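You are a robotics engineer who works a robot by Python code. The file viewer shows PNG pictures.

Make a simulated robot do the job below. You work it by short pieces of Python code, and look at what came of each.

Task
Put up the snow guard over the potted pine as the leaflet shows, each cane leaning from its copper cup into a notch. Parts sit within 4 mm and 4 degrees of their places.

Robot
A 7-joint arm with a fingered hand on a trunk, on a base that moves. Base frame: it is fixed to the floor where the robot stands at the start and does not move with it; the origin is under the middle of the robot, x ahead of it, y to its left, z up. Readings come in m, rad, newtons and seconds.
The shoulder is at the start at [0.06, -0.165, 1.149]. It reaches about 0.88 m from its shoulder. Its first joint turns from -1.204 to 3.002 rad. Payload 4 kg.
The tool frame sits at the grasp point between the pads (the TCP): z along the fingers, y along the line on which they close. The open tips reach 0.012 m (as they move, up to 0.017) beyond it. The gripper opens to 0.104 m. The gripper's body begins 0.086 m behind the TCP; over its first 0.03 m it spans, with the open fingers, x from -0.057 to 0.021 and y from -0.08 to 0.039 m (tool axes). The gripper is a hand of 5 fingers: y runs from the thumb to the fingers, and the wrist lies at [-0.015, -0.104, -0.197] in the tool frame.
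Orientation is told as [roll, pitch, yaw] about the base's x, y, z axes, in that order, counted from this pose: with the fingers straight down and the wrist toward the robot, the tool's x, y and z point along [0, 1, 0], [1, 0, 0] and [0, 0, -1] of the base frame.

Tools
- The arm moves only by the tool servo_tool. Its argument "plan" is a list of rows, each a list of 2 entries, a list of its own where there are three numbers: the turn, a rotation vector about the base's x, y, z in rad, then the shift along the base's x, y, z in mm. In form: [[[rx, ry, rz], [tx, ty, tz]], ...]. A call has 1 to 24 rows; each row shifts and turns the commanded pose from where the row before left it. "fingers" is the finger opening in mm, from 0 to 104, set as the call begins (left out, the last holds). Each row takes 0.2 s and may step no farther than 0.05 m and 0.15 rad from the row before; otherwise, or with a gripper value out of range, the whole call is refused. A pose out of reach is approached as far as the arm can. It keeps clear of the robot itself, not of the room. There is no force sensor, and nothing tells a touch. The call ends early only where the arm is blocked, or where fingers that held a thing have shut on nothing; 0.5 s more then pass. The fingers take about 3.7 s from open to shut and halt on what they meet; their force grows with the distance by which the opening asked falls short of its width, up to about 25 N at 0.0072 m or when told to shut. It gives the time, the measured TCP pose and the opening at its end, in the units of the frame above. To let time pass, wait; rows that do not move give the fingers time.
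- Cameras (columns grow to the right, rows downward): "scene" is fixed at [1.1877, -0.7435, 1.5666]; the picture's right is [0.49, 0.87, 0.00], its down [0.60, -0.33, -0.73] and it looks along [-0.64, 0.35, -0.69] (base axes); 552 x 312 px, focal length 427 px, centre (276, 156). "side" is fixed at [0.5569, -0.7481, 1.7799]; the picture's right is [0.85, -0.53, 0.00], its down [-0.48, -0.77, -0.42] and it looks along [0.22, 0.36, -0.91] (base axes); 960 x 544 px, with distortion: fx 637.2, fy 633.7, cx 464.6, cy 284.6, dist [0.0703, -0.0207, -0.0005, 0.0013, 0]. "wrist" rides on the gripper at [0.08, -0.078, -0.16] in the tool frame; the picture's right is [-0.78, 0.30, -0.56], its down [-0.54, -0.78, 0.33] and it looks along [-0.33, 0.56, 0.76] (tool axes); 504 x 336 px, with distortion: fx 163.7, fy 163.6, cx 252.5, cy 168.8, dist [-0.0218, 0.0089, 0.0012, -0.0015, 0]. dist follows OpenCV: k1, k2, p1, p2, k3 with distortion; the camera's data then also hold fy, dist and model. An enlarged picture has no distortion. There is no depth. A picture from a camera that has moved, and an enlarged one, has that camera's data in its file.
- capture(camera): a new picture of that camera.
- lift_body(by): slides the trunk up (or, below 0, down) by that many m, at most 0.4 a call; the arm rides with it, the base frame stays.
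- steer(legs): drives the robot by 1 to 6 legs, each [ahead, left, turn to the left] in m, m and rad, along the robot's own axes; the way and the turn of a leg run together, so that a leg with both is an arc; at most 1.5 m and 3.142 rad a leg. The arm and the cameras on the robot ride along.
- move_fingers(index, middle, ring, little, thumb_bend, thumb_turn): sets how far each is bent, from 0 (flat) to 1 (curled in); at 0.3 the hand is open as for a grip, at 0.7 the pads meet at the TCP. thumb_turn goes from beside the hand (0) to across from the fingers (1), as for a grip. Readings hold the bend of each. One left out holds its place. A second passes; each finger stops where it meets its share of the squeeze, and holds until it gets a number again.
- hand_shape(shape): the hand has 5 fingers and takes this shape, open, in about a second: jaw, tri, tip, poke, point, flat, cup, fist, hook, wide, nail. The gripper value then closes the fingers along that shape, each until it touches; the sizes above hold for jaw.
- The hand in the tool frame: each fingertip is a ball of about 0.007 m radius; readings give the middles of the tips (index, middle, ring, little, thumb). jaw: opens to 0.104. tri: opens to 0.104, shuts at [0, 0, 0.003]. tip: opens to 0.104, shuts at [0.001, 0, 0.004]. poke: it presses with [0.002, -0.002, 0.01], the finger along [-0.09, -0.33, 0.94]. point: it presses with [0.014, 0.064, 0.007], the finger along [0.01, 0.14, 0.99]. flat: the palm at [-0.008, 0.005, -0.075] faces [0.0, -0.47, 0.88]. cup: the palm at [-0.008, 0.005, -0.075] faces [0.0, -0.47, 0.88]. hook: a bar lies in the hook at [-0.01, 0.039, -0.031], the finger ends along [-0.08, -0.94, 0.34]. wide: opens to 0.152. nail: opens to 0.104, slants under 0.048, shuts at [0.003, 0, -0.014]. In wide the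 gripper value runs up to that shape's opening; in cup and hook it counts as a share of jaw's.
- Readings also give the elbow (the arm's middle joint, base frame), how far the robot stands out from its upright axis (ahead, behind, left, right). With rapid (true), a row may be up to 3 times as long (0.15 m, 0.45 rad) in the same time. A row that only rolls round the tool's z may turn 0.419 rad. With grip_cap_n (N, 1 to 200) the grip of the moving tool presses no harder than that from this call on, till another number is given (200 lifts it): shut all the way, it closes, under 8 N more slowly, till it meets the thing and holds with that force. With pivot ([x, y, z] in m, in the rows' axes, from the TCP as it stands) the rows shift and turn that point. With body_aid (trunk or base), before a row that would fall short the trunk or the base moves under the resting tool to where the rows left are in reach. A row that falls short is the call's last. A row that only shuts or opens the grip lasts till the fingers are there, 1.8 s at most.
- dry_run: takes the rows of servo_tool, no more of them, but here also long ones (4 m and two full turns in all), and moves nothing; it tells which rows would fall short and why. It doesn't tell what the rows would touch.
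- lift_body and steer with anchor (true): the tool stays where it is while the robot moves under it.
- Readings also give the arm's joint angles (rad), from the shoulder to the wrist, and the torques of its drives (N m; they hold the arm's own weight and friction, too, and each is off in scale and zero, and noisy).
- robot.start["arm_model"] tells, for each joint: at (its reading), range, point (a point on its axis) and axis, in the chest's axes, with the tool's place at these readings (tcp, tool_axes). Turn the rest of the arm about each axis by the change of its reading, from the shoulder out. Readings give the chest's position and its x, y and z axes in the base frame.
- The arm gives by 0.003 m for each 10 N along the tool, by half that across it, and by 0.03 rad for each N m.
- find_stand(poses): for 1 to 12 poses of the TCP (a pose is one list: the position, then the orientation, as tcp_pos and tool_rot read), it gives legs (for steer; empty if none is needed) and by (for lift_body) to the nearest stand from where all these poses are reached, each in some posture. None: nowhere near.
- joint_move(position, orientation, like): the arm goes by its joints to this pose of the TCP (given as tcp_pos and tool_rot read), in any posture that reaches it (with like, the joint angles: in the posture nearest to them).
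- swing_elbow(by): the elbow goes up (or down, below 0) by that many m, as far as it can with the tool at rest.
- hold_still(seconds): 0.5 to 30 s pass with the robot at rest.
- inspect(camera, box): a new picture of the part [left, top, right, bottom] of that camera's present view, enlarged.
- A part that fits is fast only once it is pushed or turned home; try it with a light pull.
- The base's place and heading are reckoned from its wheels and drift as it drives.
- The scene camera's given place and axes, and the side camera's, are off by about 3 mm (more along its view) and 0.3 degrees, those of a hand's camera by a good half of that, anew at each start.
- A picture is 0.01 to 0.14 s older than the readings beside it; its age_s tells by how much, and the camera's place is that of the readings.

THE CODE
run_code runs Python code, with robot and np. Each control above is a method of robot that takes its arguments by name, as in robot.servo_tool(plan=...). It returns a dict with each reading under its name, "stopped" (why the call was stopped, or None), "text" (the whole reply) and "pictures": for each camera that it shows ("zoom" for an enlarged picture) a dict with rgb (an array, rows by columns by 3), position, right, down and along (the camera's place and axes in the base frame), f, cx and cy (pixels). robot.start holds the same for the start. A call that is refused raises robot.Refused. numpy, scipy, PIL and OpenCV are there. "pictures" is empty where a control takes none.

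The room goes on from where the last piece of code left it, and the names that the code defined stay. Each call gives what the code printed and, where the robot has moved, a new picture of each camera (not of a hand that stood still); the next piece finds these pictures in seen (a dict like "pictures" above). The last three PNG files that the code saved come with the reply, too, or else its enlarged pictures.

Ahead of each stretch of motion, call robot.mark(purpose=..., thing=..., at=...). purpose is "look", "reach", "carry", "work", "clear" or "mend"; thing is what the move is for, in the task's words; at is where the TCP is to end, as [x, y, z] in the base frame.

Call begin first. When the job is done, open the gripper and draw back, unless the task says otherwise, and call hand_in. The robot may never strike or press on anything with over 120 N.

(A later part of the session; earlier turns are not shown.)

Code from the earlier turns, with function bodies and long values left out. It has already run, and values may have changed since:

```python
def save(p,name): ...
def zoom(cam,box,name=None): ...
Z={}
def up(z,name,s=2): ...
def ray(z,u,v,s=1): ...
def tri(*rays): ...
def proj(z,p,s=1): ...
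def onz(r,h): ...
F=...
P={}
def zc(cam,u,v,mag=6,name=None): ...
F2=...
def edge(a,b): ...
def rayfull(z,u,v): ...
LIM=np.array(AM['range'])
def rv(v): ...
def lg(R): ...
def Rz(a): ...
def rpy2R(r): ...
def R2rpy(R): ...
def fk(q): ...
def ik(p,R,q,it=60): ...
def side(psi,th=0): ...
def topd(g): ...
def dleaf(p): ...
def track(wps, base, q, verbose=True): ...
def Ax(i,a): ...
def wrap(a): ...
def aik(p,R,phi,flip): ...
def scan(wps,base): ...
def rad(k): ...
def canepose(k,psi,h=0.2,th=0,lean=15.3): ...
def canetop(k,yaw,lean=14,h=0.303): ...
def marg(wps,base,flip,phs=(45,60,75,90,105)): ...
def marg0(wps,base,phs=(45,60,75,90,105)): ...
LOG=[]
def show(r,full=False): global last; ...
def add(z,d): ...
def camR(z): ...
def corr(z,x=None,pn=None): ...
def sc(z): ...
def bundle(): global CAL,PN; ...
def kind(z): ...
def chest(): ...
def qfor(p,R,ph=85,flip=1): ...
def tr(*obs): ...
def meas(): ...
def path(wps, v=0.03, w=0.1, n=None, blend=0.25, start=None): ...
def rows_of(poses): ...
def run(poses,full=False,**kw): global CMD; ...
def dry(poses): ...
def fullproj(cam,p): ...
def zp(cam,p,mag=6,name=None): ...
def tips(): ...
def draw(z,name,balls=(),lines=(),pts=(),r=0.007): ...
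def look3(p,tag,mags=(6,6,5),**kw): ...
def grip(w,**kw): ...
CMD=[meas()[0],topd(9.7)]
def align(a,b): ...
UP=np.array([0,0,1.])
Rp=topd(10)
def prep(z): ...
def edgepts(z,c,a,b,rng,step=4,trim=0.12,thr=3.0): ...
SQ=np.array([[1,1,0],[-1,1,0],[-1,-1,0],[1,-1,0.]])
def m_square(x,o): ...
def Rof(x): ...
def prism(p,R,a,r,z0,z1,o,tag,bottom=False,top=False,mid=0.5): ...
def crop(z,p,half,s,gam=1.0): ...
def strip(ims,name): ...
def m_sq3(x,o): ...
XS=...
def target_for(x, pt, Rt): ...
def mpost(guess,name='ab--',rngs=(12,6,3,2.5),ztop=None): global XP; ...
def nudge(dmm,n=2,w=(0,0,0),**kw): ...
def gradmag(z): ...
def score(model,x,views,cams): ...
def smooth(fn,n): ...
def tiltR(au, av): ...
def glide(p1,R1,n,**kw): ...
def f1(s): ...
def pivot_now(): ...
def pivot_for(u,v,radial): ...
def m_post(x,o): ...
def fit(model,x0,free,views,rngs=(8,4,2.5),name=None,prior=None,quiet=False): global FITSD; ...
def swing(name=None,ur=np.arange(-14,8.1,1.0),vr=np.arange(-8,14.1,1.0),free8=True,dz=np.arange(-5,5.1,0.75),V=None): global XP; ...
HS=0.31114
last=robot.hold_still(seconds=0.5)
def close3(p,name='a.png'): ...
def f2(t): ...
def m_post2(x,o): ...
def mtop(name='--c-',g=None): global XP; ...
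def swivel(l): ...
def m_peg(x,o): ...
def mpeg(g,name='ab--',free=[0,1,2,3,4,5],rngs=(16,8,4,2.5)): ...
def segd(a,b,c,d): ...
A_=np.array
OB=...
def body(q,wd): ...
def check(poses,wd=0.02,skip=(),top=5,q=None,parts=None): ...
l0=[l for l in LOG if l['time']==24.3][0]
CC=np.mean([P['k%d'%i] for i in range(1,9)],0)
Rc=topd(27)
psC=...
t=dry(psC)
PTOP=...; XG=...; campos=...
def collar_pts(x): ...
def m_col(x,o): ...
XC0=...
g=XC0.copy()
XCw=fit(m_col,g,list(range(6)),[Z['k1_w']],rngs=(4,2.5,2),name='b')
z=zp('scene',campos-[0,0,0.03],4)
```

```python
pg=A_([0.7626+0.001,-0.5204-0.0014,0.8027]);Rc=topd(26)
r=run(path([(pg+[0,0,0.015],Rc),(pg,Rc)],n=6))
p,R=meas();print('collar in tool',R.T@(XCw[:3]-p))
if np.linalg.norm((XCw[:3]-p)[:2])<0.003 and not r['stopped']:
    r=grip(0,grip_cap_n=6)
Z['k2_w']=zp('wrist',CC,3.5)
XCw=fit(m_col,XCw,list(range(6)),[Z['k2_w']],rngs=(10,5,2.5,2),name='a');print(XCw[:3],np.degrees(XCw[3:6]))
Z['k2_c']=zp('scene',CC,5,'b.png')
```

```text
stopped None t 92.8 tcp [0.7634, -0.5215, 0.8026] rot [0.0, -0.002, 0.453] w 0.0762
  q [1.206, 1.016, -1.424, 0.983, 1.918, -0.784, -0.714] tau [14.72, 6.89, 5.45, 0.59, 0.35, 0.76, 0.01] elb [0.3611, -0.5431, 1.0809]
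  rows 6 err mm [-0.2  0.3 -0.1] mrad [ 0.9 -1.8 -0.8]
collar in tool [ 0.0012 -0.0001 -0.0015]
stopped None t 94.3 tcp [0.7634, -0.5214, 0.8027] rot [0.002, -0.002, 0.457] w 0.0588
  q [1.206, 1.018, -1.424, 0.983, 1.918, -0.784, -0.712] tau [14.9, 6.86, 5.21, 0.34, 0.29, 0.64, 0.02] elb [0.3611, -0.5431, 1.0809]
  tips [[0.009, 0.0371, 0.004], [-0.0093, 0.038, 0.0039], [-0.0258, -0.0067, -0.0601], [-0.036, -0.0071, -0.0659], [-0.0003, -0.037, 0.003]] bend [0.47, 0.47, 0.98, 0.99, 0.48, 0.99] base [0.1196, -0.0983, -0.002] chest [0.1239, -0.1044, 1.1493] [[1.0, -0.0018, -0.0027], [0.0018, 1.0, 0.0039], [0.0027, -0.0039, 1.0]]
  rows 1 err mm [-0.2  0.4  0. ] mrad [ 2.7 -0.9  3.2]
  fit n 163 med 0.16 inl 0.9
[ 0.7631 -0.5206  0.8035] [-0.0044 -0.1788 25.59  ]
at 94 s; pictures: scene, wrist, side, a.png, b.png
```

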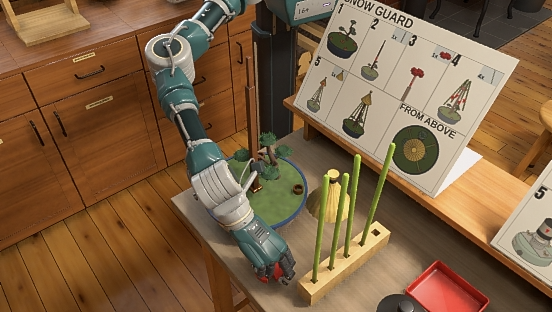

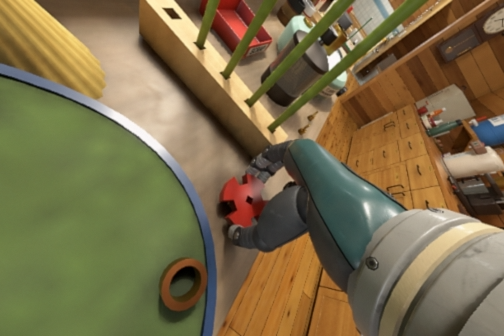

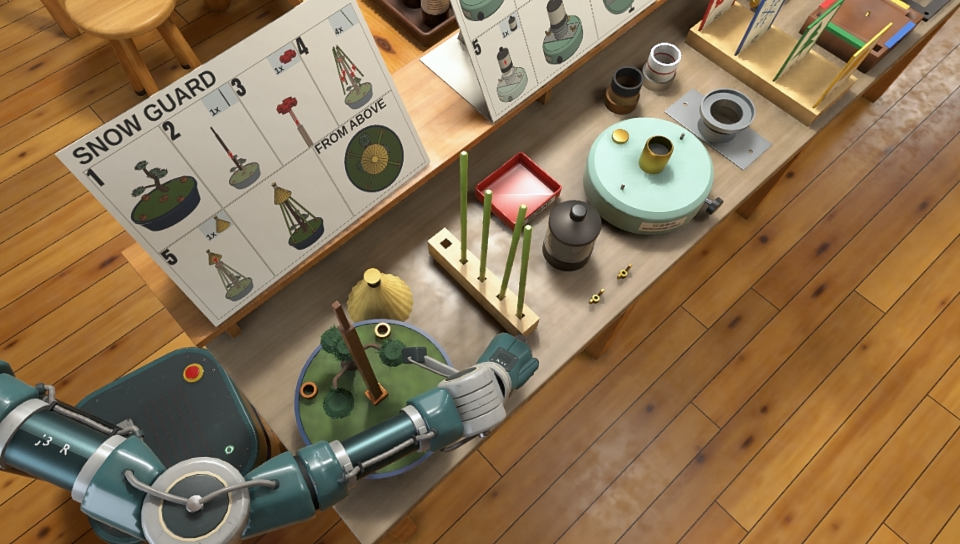

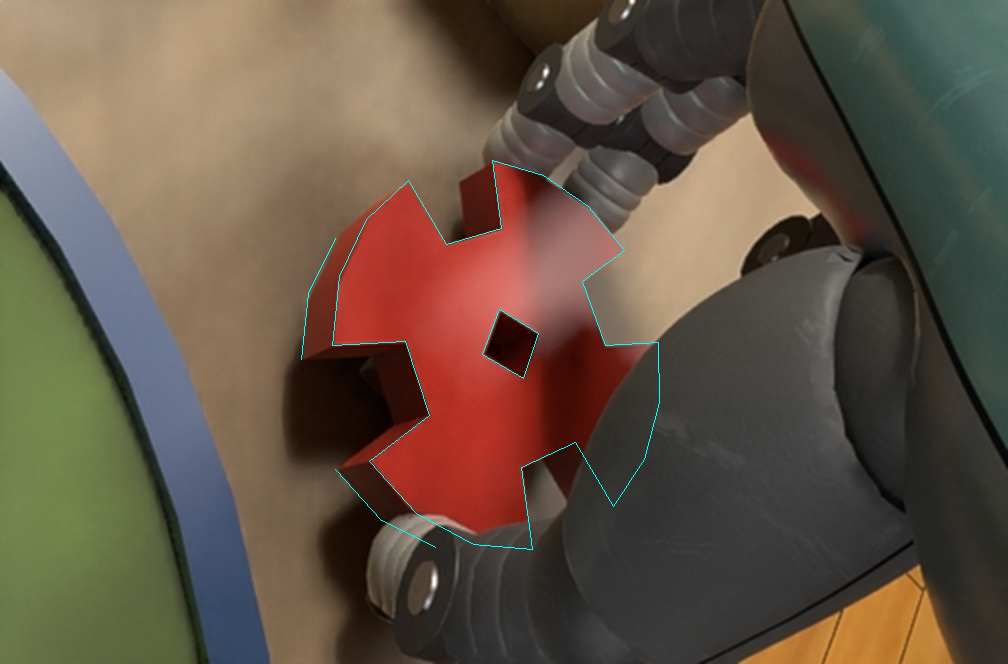

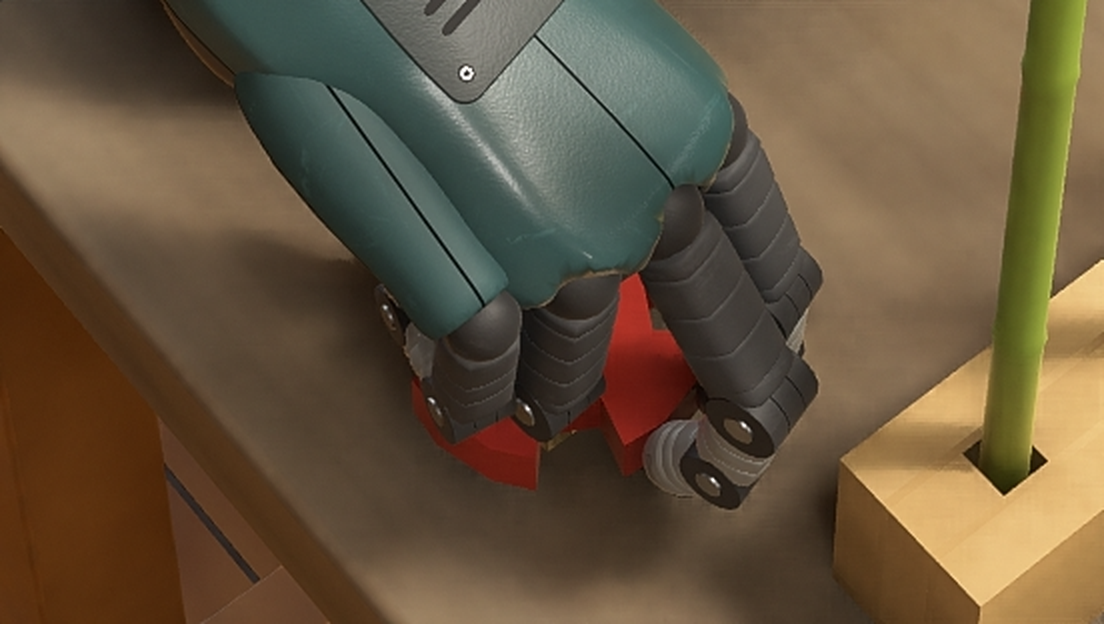

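```python
def inhand(x):
    p,R=meas();return R.T@(x[:3]-p),R.T@Rof(x)
def xfrom(p,R,x):
    x=x.copy();x[:3]=p;T=align(UP,R[:,2]);x[3:5]=lg(T)[:2];M=T.T@R;x[5]=np.arctan2(M[1,0],M[0,0]);return x
def colw(name='a'):
    global XCw,IH
    p,R=meas();z=zp('wrist',p,3.5)
    XCw=fit(m_col,xfrom(p+R@IH[0],R@IH[1],XCw),list(range(6)),[z],rngs=(10,5,2.5,2),name=name);old=IH;IH=inhand(XCw)
    print('in hand',(IH[0]*1000).round(2),'change deg',np.degrees(lg(IH[1]@old[1].T)).round(2),'world',(XCw[:3]*1000).round(2),np.degrees(XCw[3:6]).round(2));return z,np.linalg.norm(IH[0]-old[0]),np.degrees(np.linalg.norm(lg(IH[1]@old[1].T)))
IH=inhand(XCw)
robot.mark(purpose='carry',thing='notched collar',at=[float(PTOP[0]),float(PTOP[1]),1.132])
r=run(path([(CMD[0]+[0,0,0.014],CMD[1])],n=3))
z,dp,da=colw()
if dp<0.002 and da<3 and not r['stopped']:
    Rt=rv([0,0,XG[5]])@IH[1].T;pt=PTOP+[0,0,0.012+0.006]-Rt@IH[0]
    psC=path([([0.764,-0.527,0.89],CMD[1]),([0.765,-0.545,0.99],CMD[1]),([0.745,-0.555,1.215],CMD[1]),(pt+[0.012,-0.008,0.016],Rt),(pt,Rt)],v=0.032,blend=0.45)
    check(psC,0.065);t=dry(psC)
    if 'every row' in t:
        r=run(psC,1);zw,dp,da=colw()
        Z['k3_s']=zp('side',XCw[:3],6);Z['k3_c']=zp('scene',XCw[:3]-[0,0,0.01],6)
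        XCf=fit(m_col,XCw,list(range(6)),[Z['k3_s'],Z['k3_c']],rngs=(12,6,3,2),name='bc');print((XCf[:3]-PTOP)*1000,np.degrees(XCf[3:6]),FITSD*1000)
```

```text
stopped None t 95.4 tcp [0.7623, -0.5204, 0.8167] rot [0.001, -0.003, 0.454] w 0.0592
  q [1.229, 1.031, -1.422, 1.005, 1.901, -0.803, -0.688] tau [15.22, 6.55, 5.38, 0.52, 0.24, 0.65, 0.08] elb [0.3634, -0.5468, 1.0885]
  rows 3 err mm [-1.3  1.4  0. ] mrad [ 2.2 -2.3  0.2]
  fit n 163 med 0.15 inl 0.91
in hand [-0.52  0.23 -1.  ] change deg [-0.15 -0.56  0.06] world [ 762.74 -520.77  817.7 ] [-0.47 -0.63 25.36]
rows 20 margin (0.38, 6, 17) q end [ 2.07  1.38 -1.35  1.76  1.68 -1.61  0.24] elbow [ 0.255 -0.595  1.193]
[((0.019, 17), ('thumb', 'post')), ((0.023, 19), ('index', 'post')), ((0.029, 0), ('cam', 'tree3')), ((0.029, 0), ('index', 'c4')), ((0.034, 0), ('cam', 'post'))]
20 every row is in reach
stopped None t 99.9 tcp [0.5803, -0.4588, 1.2001] rot [0.015, 0.001, 0.19] w 0.0592
  q [2.072, 1.368, -1.344, 1.766, 1.676, -1.62, 0.253] tau [7.39, -2.47, 5.18, -0.8, -0.1, 0.91, 0.0] elb [0.2561, -0.5938, 1.1939]
  tips [[0.009, 0.0371, 0.004], [-0.0093, 0.038, 0.0039], [-0.0244, -0.0044, -0.0667], [-0.0371, -0.0049, -0.0709], [0.0012, -0.0367, 0.0032]] bend [0.47, 0.47, 1.0, 1.0, 0.47, 0.99] base [0.1196, -0.0983, -0.002] chest [0.1229, -0.1037, 1.1494] [[1.0, -0.0017, -0.0016], [0.0017, 1.0, 0.0039], [0.0016, -0.0039, 1.0]]
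  rows 20 err mm [-1.7  1.2  1.8] mrad [ 2.1 -2.  -1.6]
  fit n 161 med 0.16 inl 0.89
in hand [0.85 0.17 0.73] change deg [-0.02  0.65  0.52] world [ 580.3  -457.92 1199.38] [ 0.76 -0.    9.71]
  fit n 311 med 0.42 inl 0.71
[-4.2016  3.1017 19.5903] [0.2441 0.1392 9.8033] [0.0173 0.0171 0.0256 1.1549 1.0482 0.803 ]
at 100 s; pictures: scene, wrist, side, a.png, b.png, c.png
```

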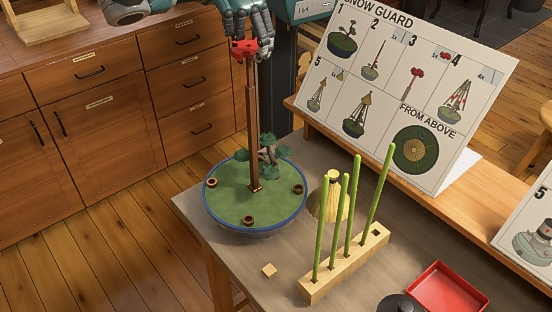

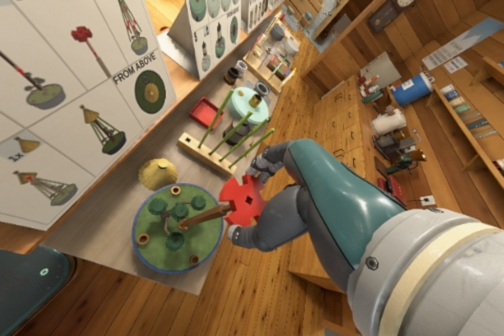

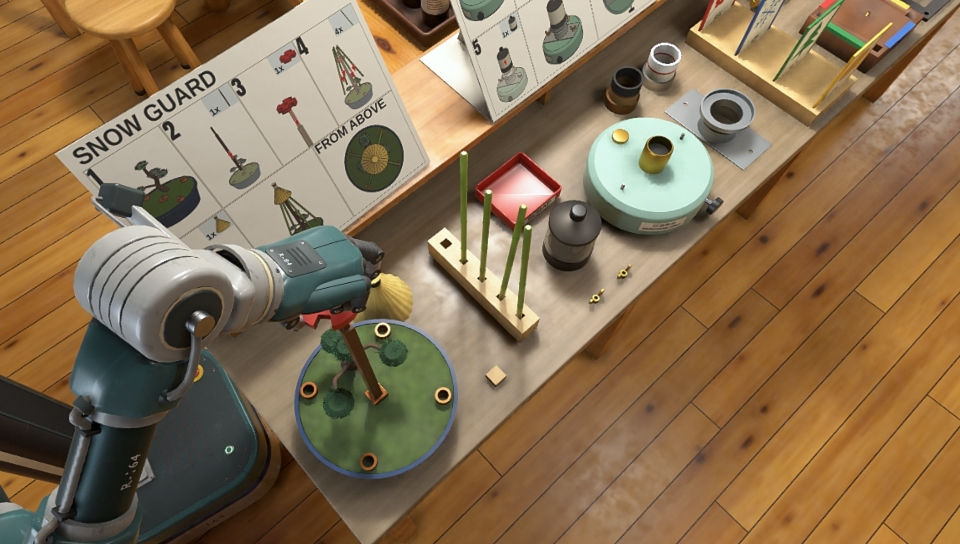

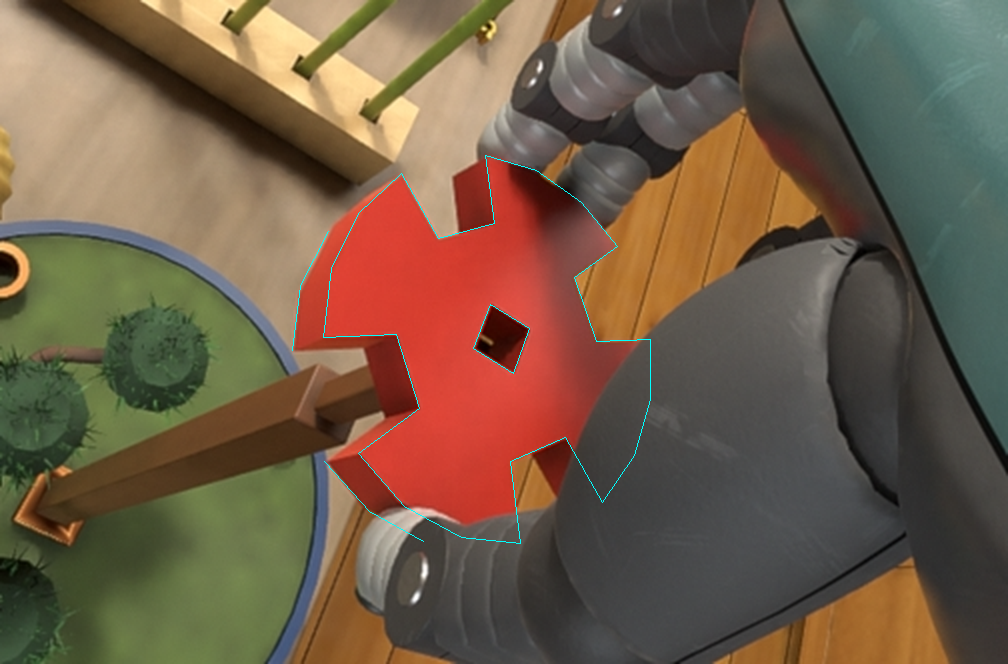

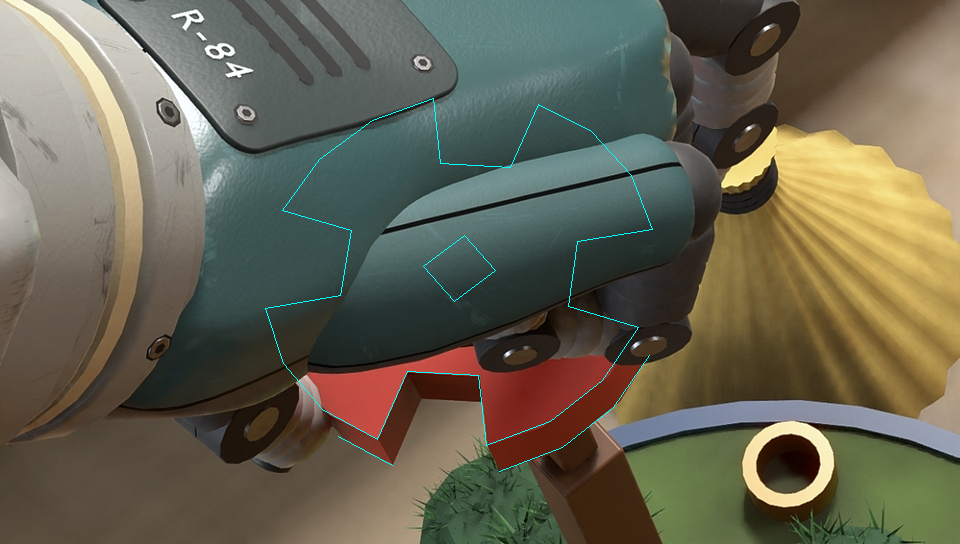

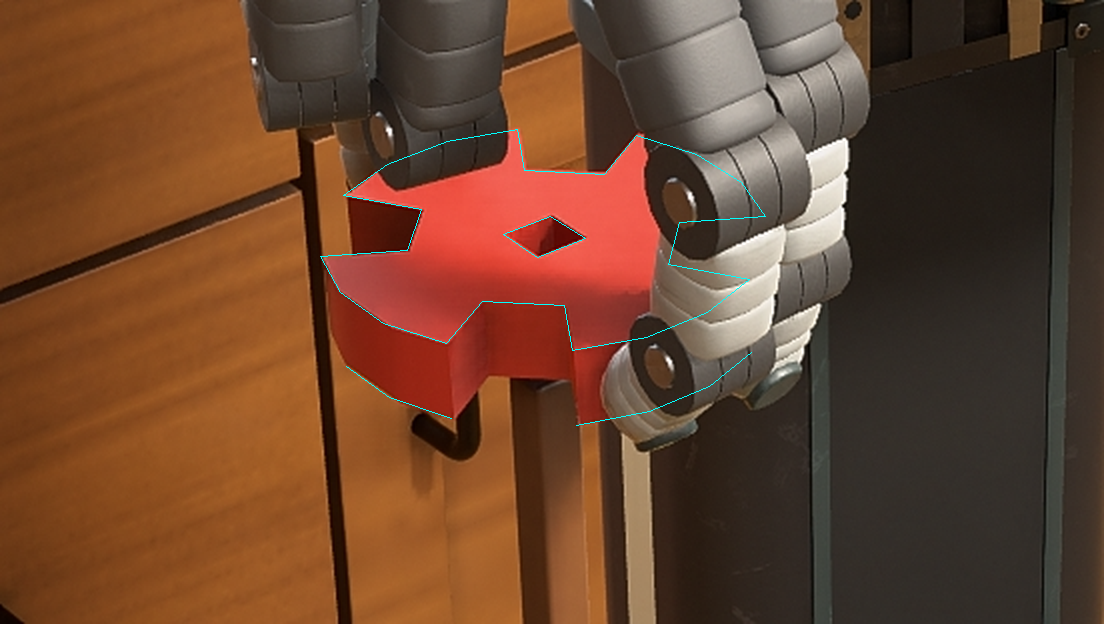

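```python
def colf(g,name='bc',rngs=(14,7,3,2)):
    global XCf
    V=[zp('side',g[:3],6),zp('scene',g[:3]-[0,0,0.008],6)]
    XCf=fit(m_col,g,list(range(6)),V,rngs=rngs,name=name);print('off peg top',((XCf[:3]-PTOP)*1000).round(2),np.degrees(XCf[3:6]).round(2));return V
tg=target_for(XCf,PTOP+[0,0,0.014],rv([0,0,XG[5]]))
r=run(path([tg],n=4))
V=colf(np.r_[PTOP+[0,0,0.014],0,0,XG[5],XC0[6:]])
```

```text
stopped None t 101.1 tcp [0.5855, -0.4618, 1.194] rot [0.009, -0.005, 0.198] w 0.0584
  q [2.054, 1.375, -1.349, 1.763, 1.67, -1.595, 0.23] tau [7.7, -2.67, 5.13, -0.8, -0.17, 0.93, 0.0] elb [0.2574, -0.5936, 1.1945]
  rows 4 err mm [-0.7  1.3  1.2] mrad [ 1.7 -6.6 -2.6]
  fit n 343 med 0.37 inl 0.73
off peg top [ 0.8  -0.55 13.51] [ 0.32  0.28 11.48]
at 101 s; pictures: scene, wrist, side, b.png, c.png
```

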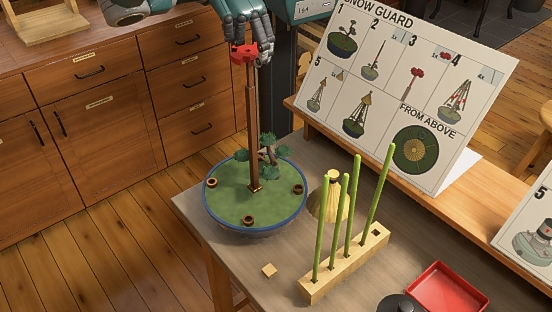

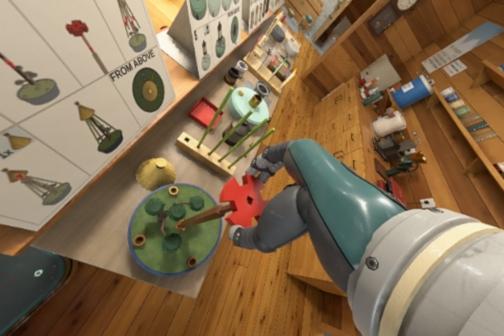

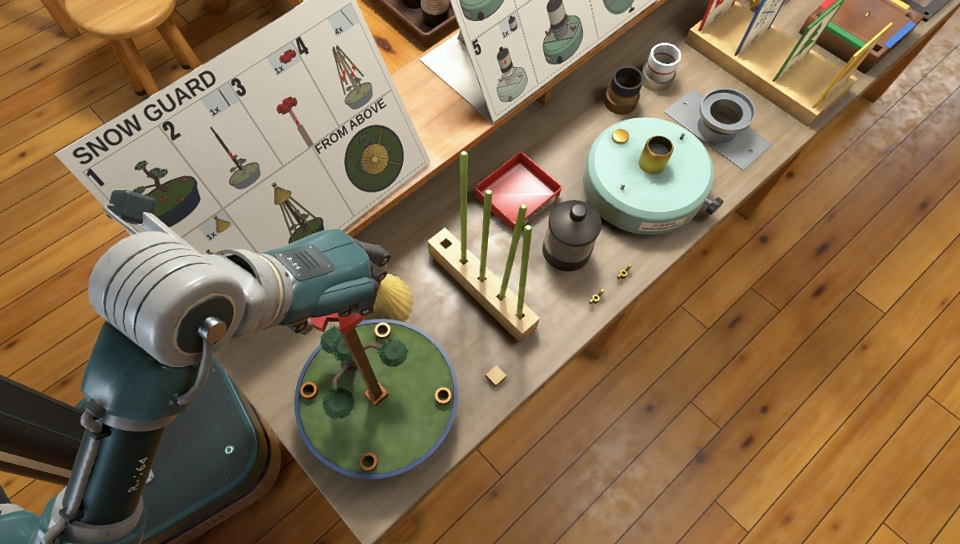

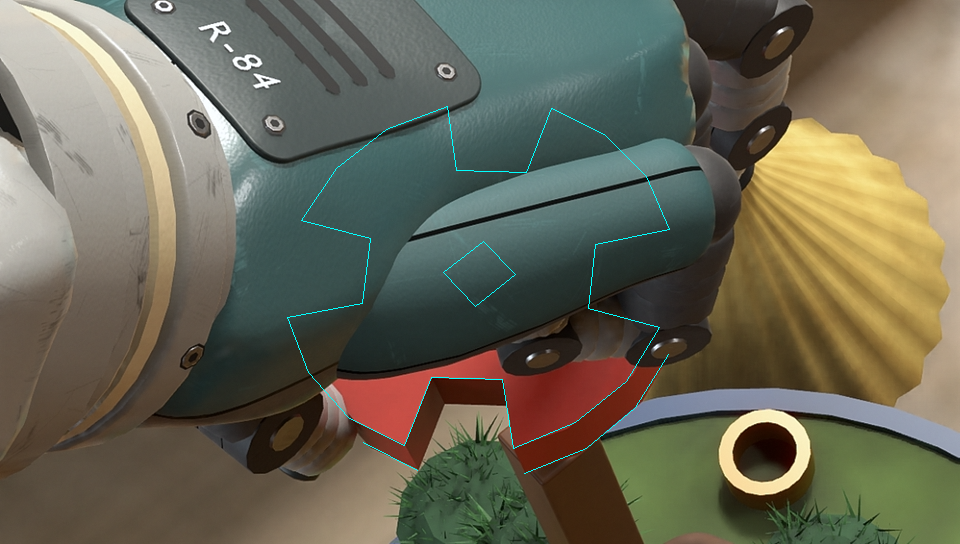

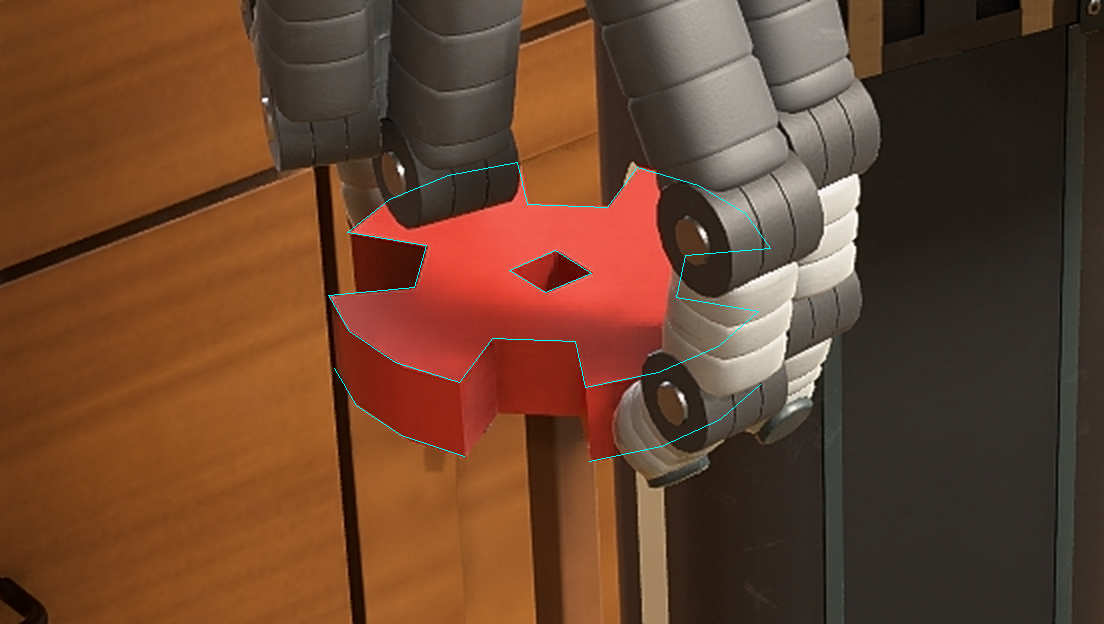

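```python
robot.mark(purpose='work',thing='notched collar',at=[0.585,-0.462,1.133])
r=glide(CMD[0]+[-0.0004,0.0002,-0.009],Rz(-0.5)@CMD[1],6)
g=XCf.copy();g[2]+=meas()[0][2]-1.194
V=colf(g);zw,dp,da=colw()
```

```text
stopped None t 102.6 tcp [0.5852, -0.4622, 1.1834] rot [0.01, -0.003, 0.193] w 0.0588
  q [2.037, 1.393, -1.354, 1.787, 1.663, -1.576, 0.243] tau [7.5, -2.56, 5.14, -1.06, -0.2, 0.94, 0.01] elb [0.2476, -0.5977, 1.1843]
  rows 6 err mm [-0.6  0.7 -0.4] mrad [ 2.3 -4.4  1.1]
  fit n 319 med 0.36 inl 0.8
off peg top [0.12 0.1  3.68] [ 0.6   0.06 10.88]
  fit n 163 med 0.17 inl 0.9
in hand [ 1.41 -0.48 -1.66] change deg [ 0.13  0.17 -0.52] world [ 584.46 -460.92 1185.07] [ 0.66 -0.13 10.41]
at 103 s; pictures: scene, wrist, side, b.png, c.png, a.png
```

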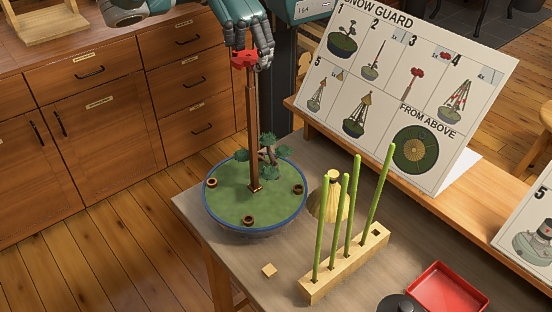

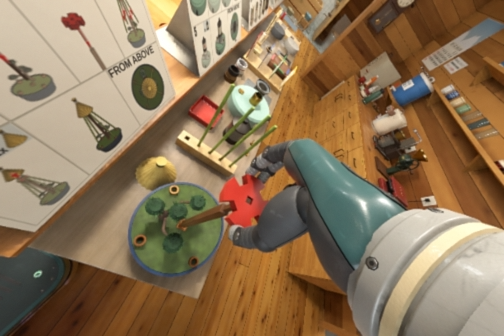

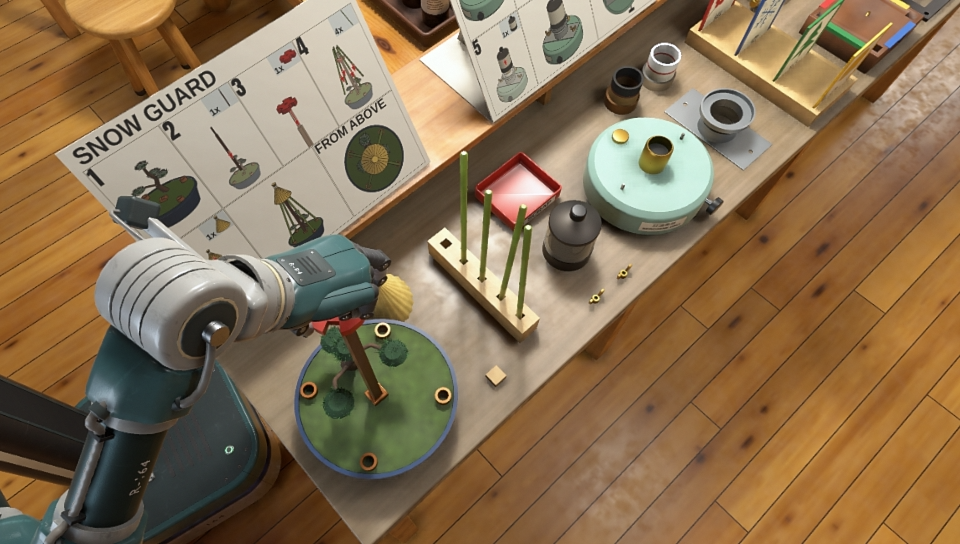

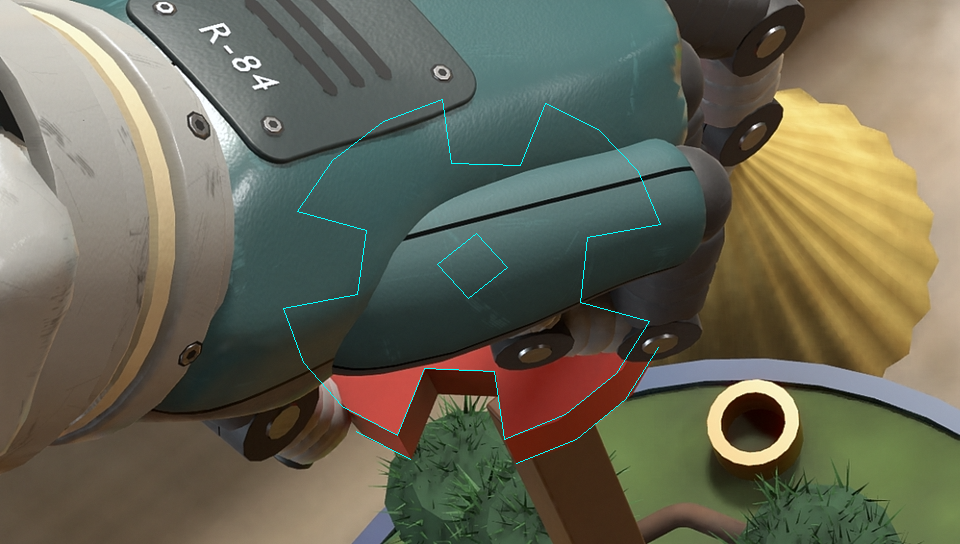

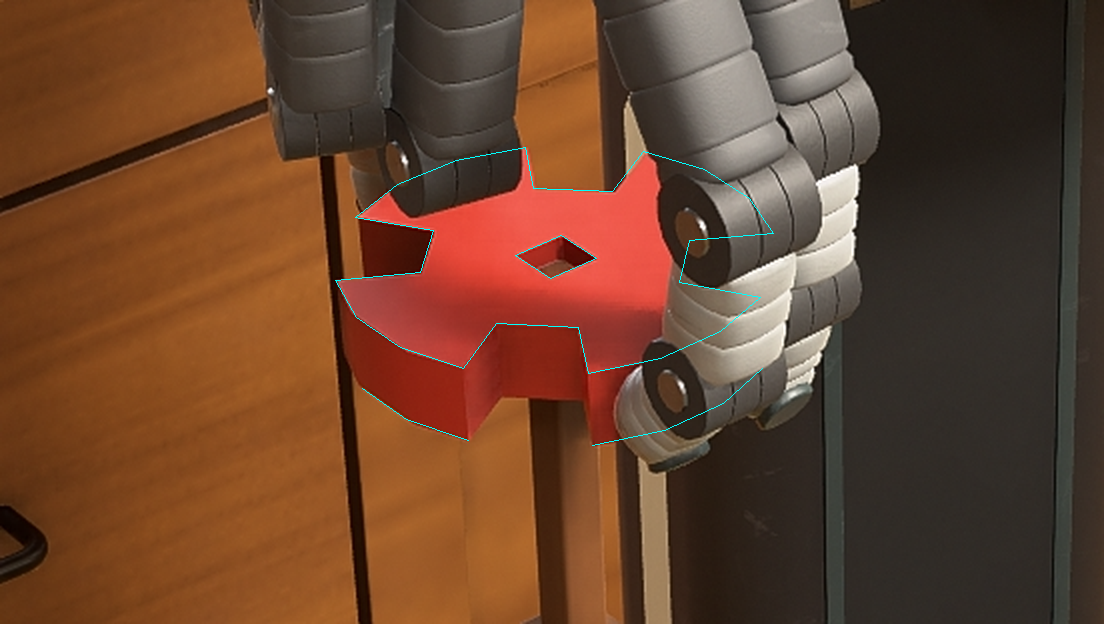

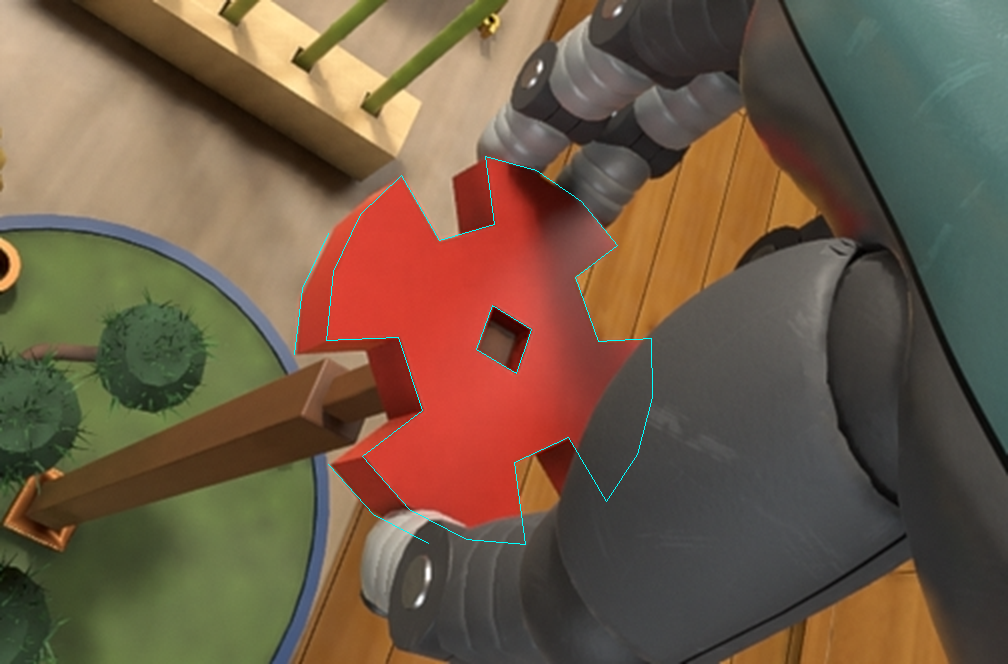

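```python
ZSH=XG[2]+HS;ZCT=ZSH+XC0[11];print(ZSH,ZCT)
r=glide(CMD[0]+[0.0002,-0.0003,ZCT-XCf[2]-0.002],rv([-0.005,0,0])@CMD[1],11)
g=XCf.copy();g[2]=ZCT
V=colf(g);print(XCf[2]-ZCT);zw,dp,da=colw()
```

```text
1.1197807724465492 1.1317056881639942
stopped None t 105.1 tcp [0.5852, -0.4623, 1.1309] rot [0.002, 0.001, 0.189] w 0.0588
  q [1.937, 1.478, -1.389, 1.888, 1.627, -1.45, 0.244] tau [5.37, -1.48, 4.37, -0.76, -0.19, 0.58, 0.02] elb [0.2264, -0.604, 1.1722]
  rows 11 err mm [-0.8  0.9  2.4] mrad [-1.4 -2.  -2.9]
  fit n 254 med 0.4 inl 0.68
off peg top [ -0.39  -0.62 -49.16] [-0.09  0.22 10.66]
0.0004546163888718979
  fit n 144 med 0.18 inl 0.85
in hand [ 0.66 -1.47 -0.54] change deg [-0.13 -0.12 -0.4 ] world [ 583.64 -461.93 1131.44] [ 0.07 -0.14 10.58]
at 105 s; pictures: scene, wrist, side, b.png, c.png, a.png
```

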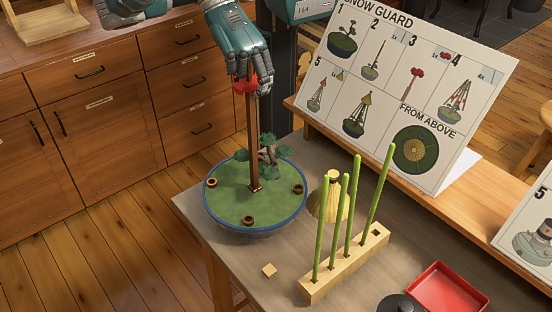

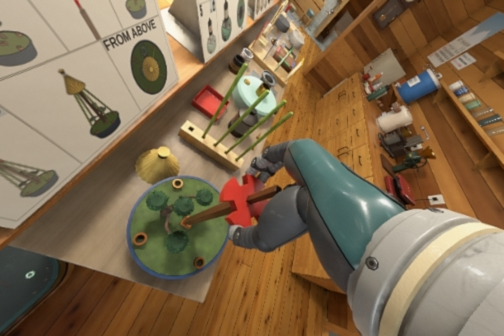

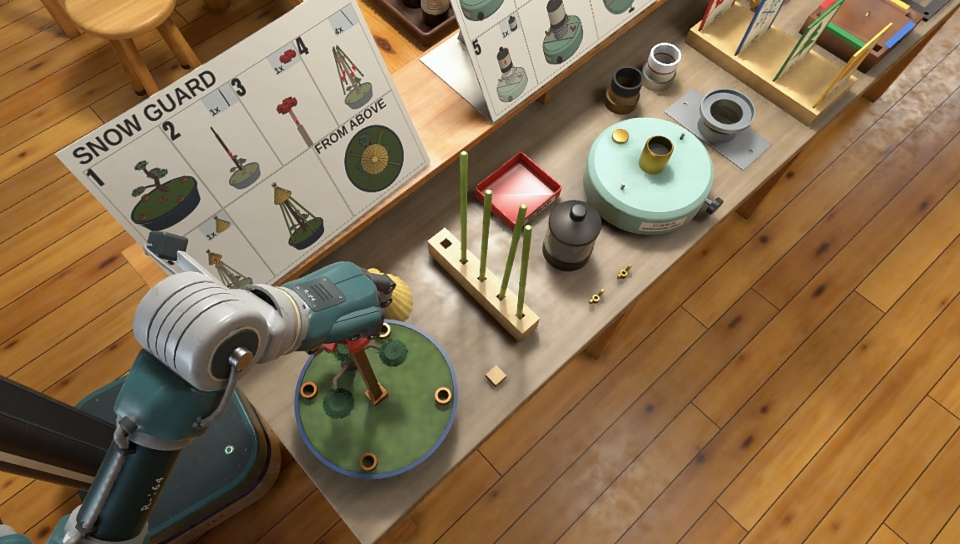

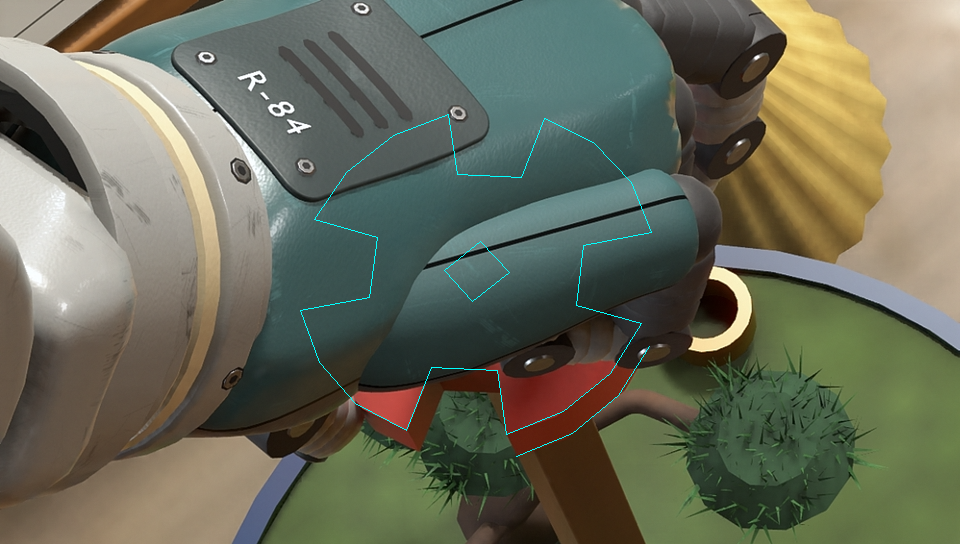

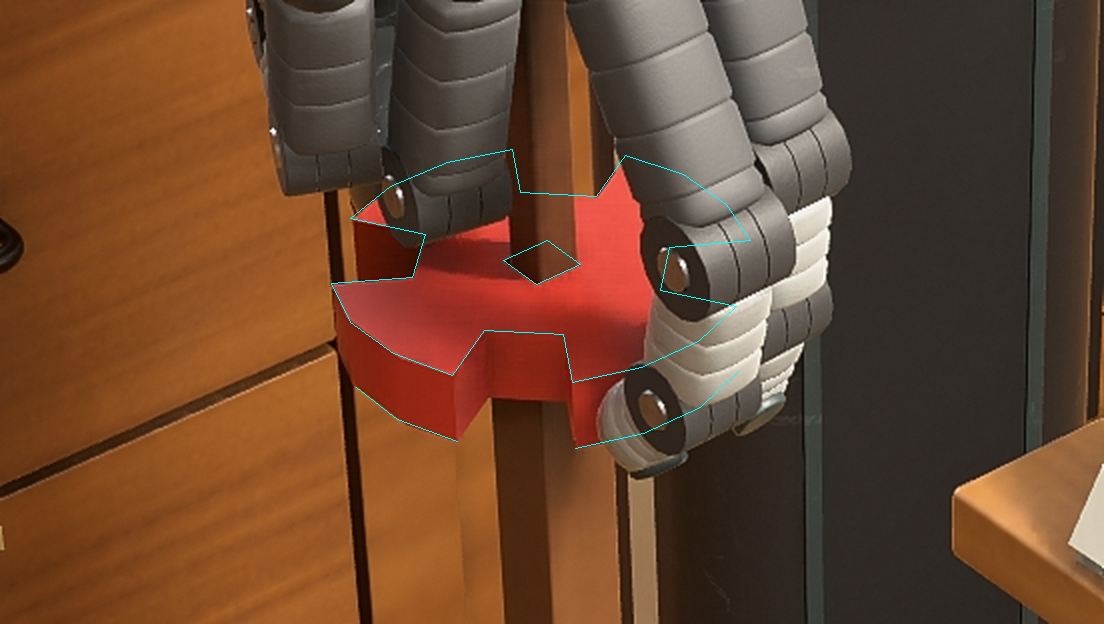

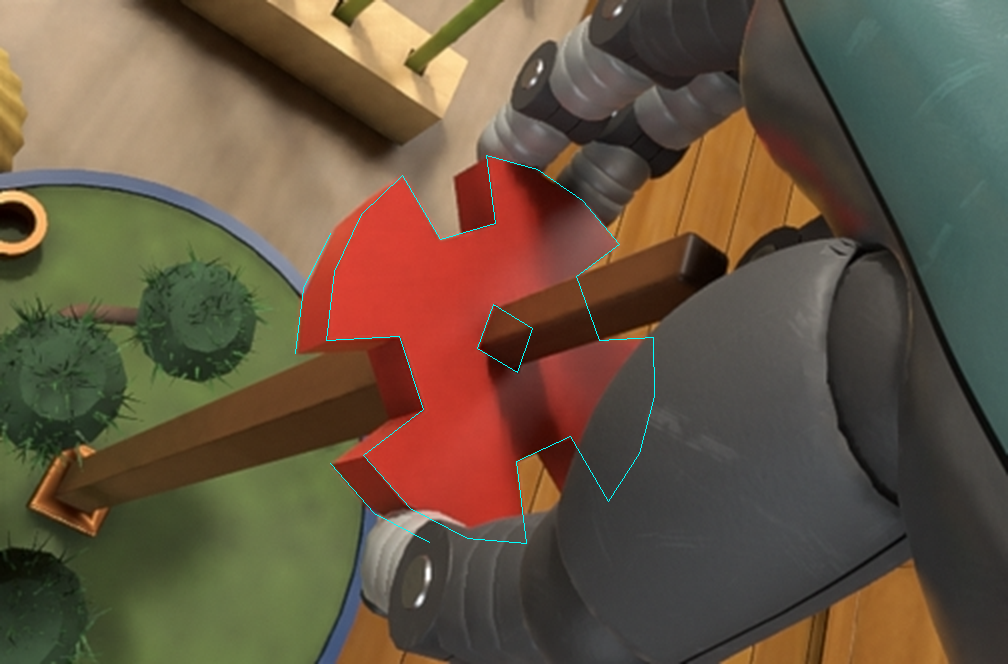

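```python
robot.mark(purpose='clear',thing='notched collar',at=[0.60,-0.46,1.215])
r=run([(CMD[0]+[0,0,0.0005*i],CMD[1]) for i in range(1,5)],fingers=82)
r=run(path([(CMD[0]+[0,0,0.07],CMD[1]),([0.62,-0.46,1.215],topd(10))],v=0.025))
# curled fingers, from the pictures at 20.6 s
l5=[l for l in LOG if l['time']==20.6][0];p5,R5=A_(l5['tcp_pos']),rpy2R(l5['tool_rot'])
def onx(k,u,v,x):
    o,d=ray(corr(Z[k]),u,v,sc(Z[k]));o=R5.T@(o-p5);d=R5.T@d;return ((o+d*(x-o[0])/d[0])*1000).round(1)
a=tr(('g5_scene',402,222),('g5_side',687,260));print('little PIP',R5.T@(a[0]-p5)*1000,a[1])
a=tr(('g5_scene',337,121),('g5_side',391,322));print('thumb IP',R5.T@(a[0]-p5)*1000,a[1])
print('little DIP',onx('g5_side',586,282,-0.047),'ring PIP',onx('g5_scene',535,275,-0.039),onx('g5_scene',535,275,-0.036),'mid PIP',onx('g5_scene',677,273,-0.020),'mid DIP',onx('g5_wrist',721,255,-0.001),'thumb IP',onx('g5_wrist',417,583,0.011),'index DIP',onx('g5_wrist',567,57,0.009))
print('soil',onz(ray(corr(Z['c_cap']),233.5,229.5,2),P['cupN'][2]))
for zz in (0.838,0.840,0.842):
    print(zz,proj(corr(Z['c_cap']),[P['cupN'][0]+0.012*0.83,P['cupN'][1]-0.012*0.55,zz],2))
Z['lf']=zc('side',374,158,8,'a.png')
V=colf(np.r_[XCf[:2],ZCT,XCf[3:]]);print(XCf[2]-ZCT)
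```

```text
stopped None t 106.9 tcp [0.5846, -0.4647, 1.1312] rot [0.004, 0.002, 0.191] w 0.0829
  q [1.937, 1.477, -1.388, 1.885, 1.628, -1.452, 0.243] tau [6.81, -2.21, 5.69, -1.28, -0.21, 0.84, 0.04] elb [0.2264, -0.604, 1.1722]
  rows 4 err mm [-1.4 -1.5  0.7] mrad [ 0.4 -0.6 -0.9]
stopped None t 108.7 tcp [0.6188, -0.4601, 1.2149] rot [0.0, -0.006, 0.174] w 0.0829
  q [2.089, 1.26, -1.377, 1.63, 1.632, -1.607, 0.229] tau [9.77, -3.18, 5.33, -0.59, -0.26, 0.96, 0.07] elb [0.2856, -0.5809, 1.2127]
  rows 7 err mm [-1.2 -0.1 -0.1] mrad [ 1.  -5.9 -0.5]
little PIP [-50.4142  11.6227 -44.4867] 0.01
thumb IP [ -9.8232 -30.4167 -20.7353] 1.86
little DIP [-47.  -10.8 -55.6] ring PIP [-39.   24.2 -37.3] [-36.   22.1 -34.7] mid PIP [-20.   31.9 -32.1] mid DIP [ -1.    3.  -30.2] thumb IP [ 11.  -31.4 -19.2] index DIP [ 9.  26.5 -8. ]
soil [ 0.6396 -0.379   0.8526]
0.838 [229.3031 311.7816]
0.84 [229.6037 305.9274]
0.842 [229.9053 300.0565]
  fit n 511 med 0.19 inl 0.82
off peg top [ -0.08  -0.61 -49.06] [ 0.04  0.02 10.55]
0.0005561231969046787
at 109 s; pictures: scene, wrist, side, a.png, b.png, c.png
```

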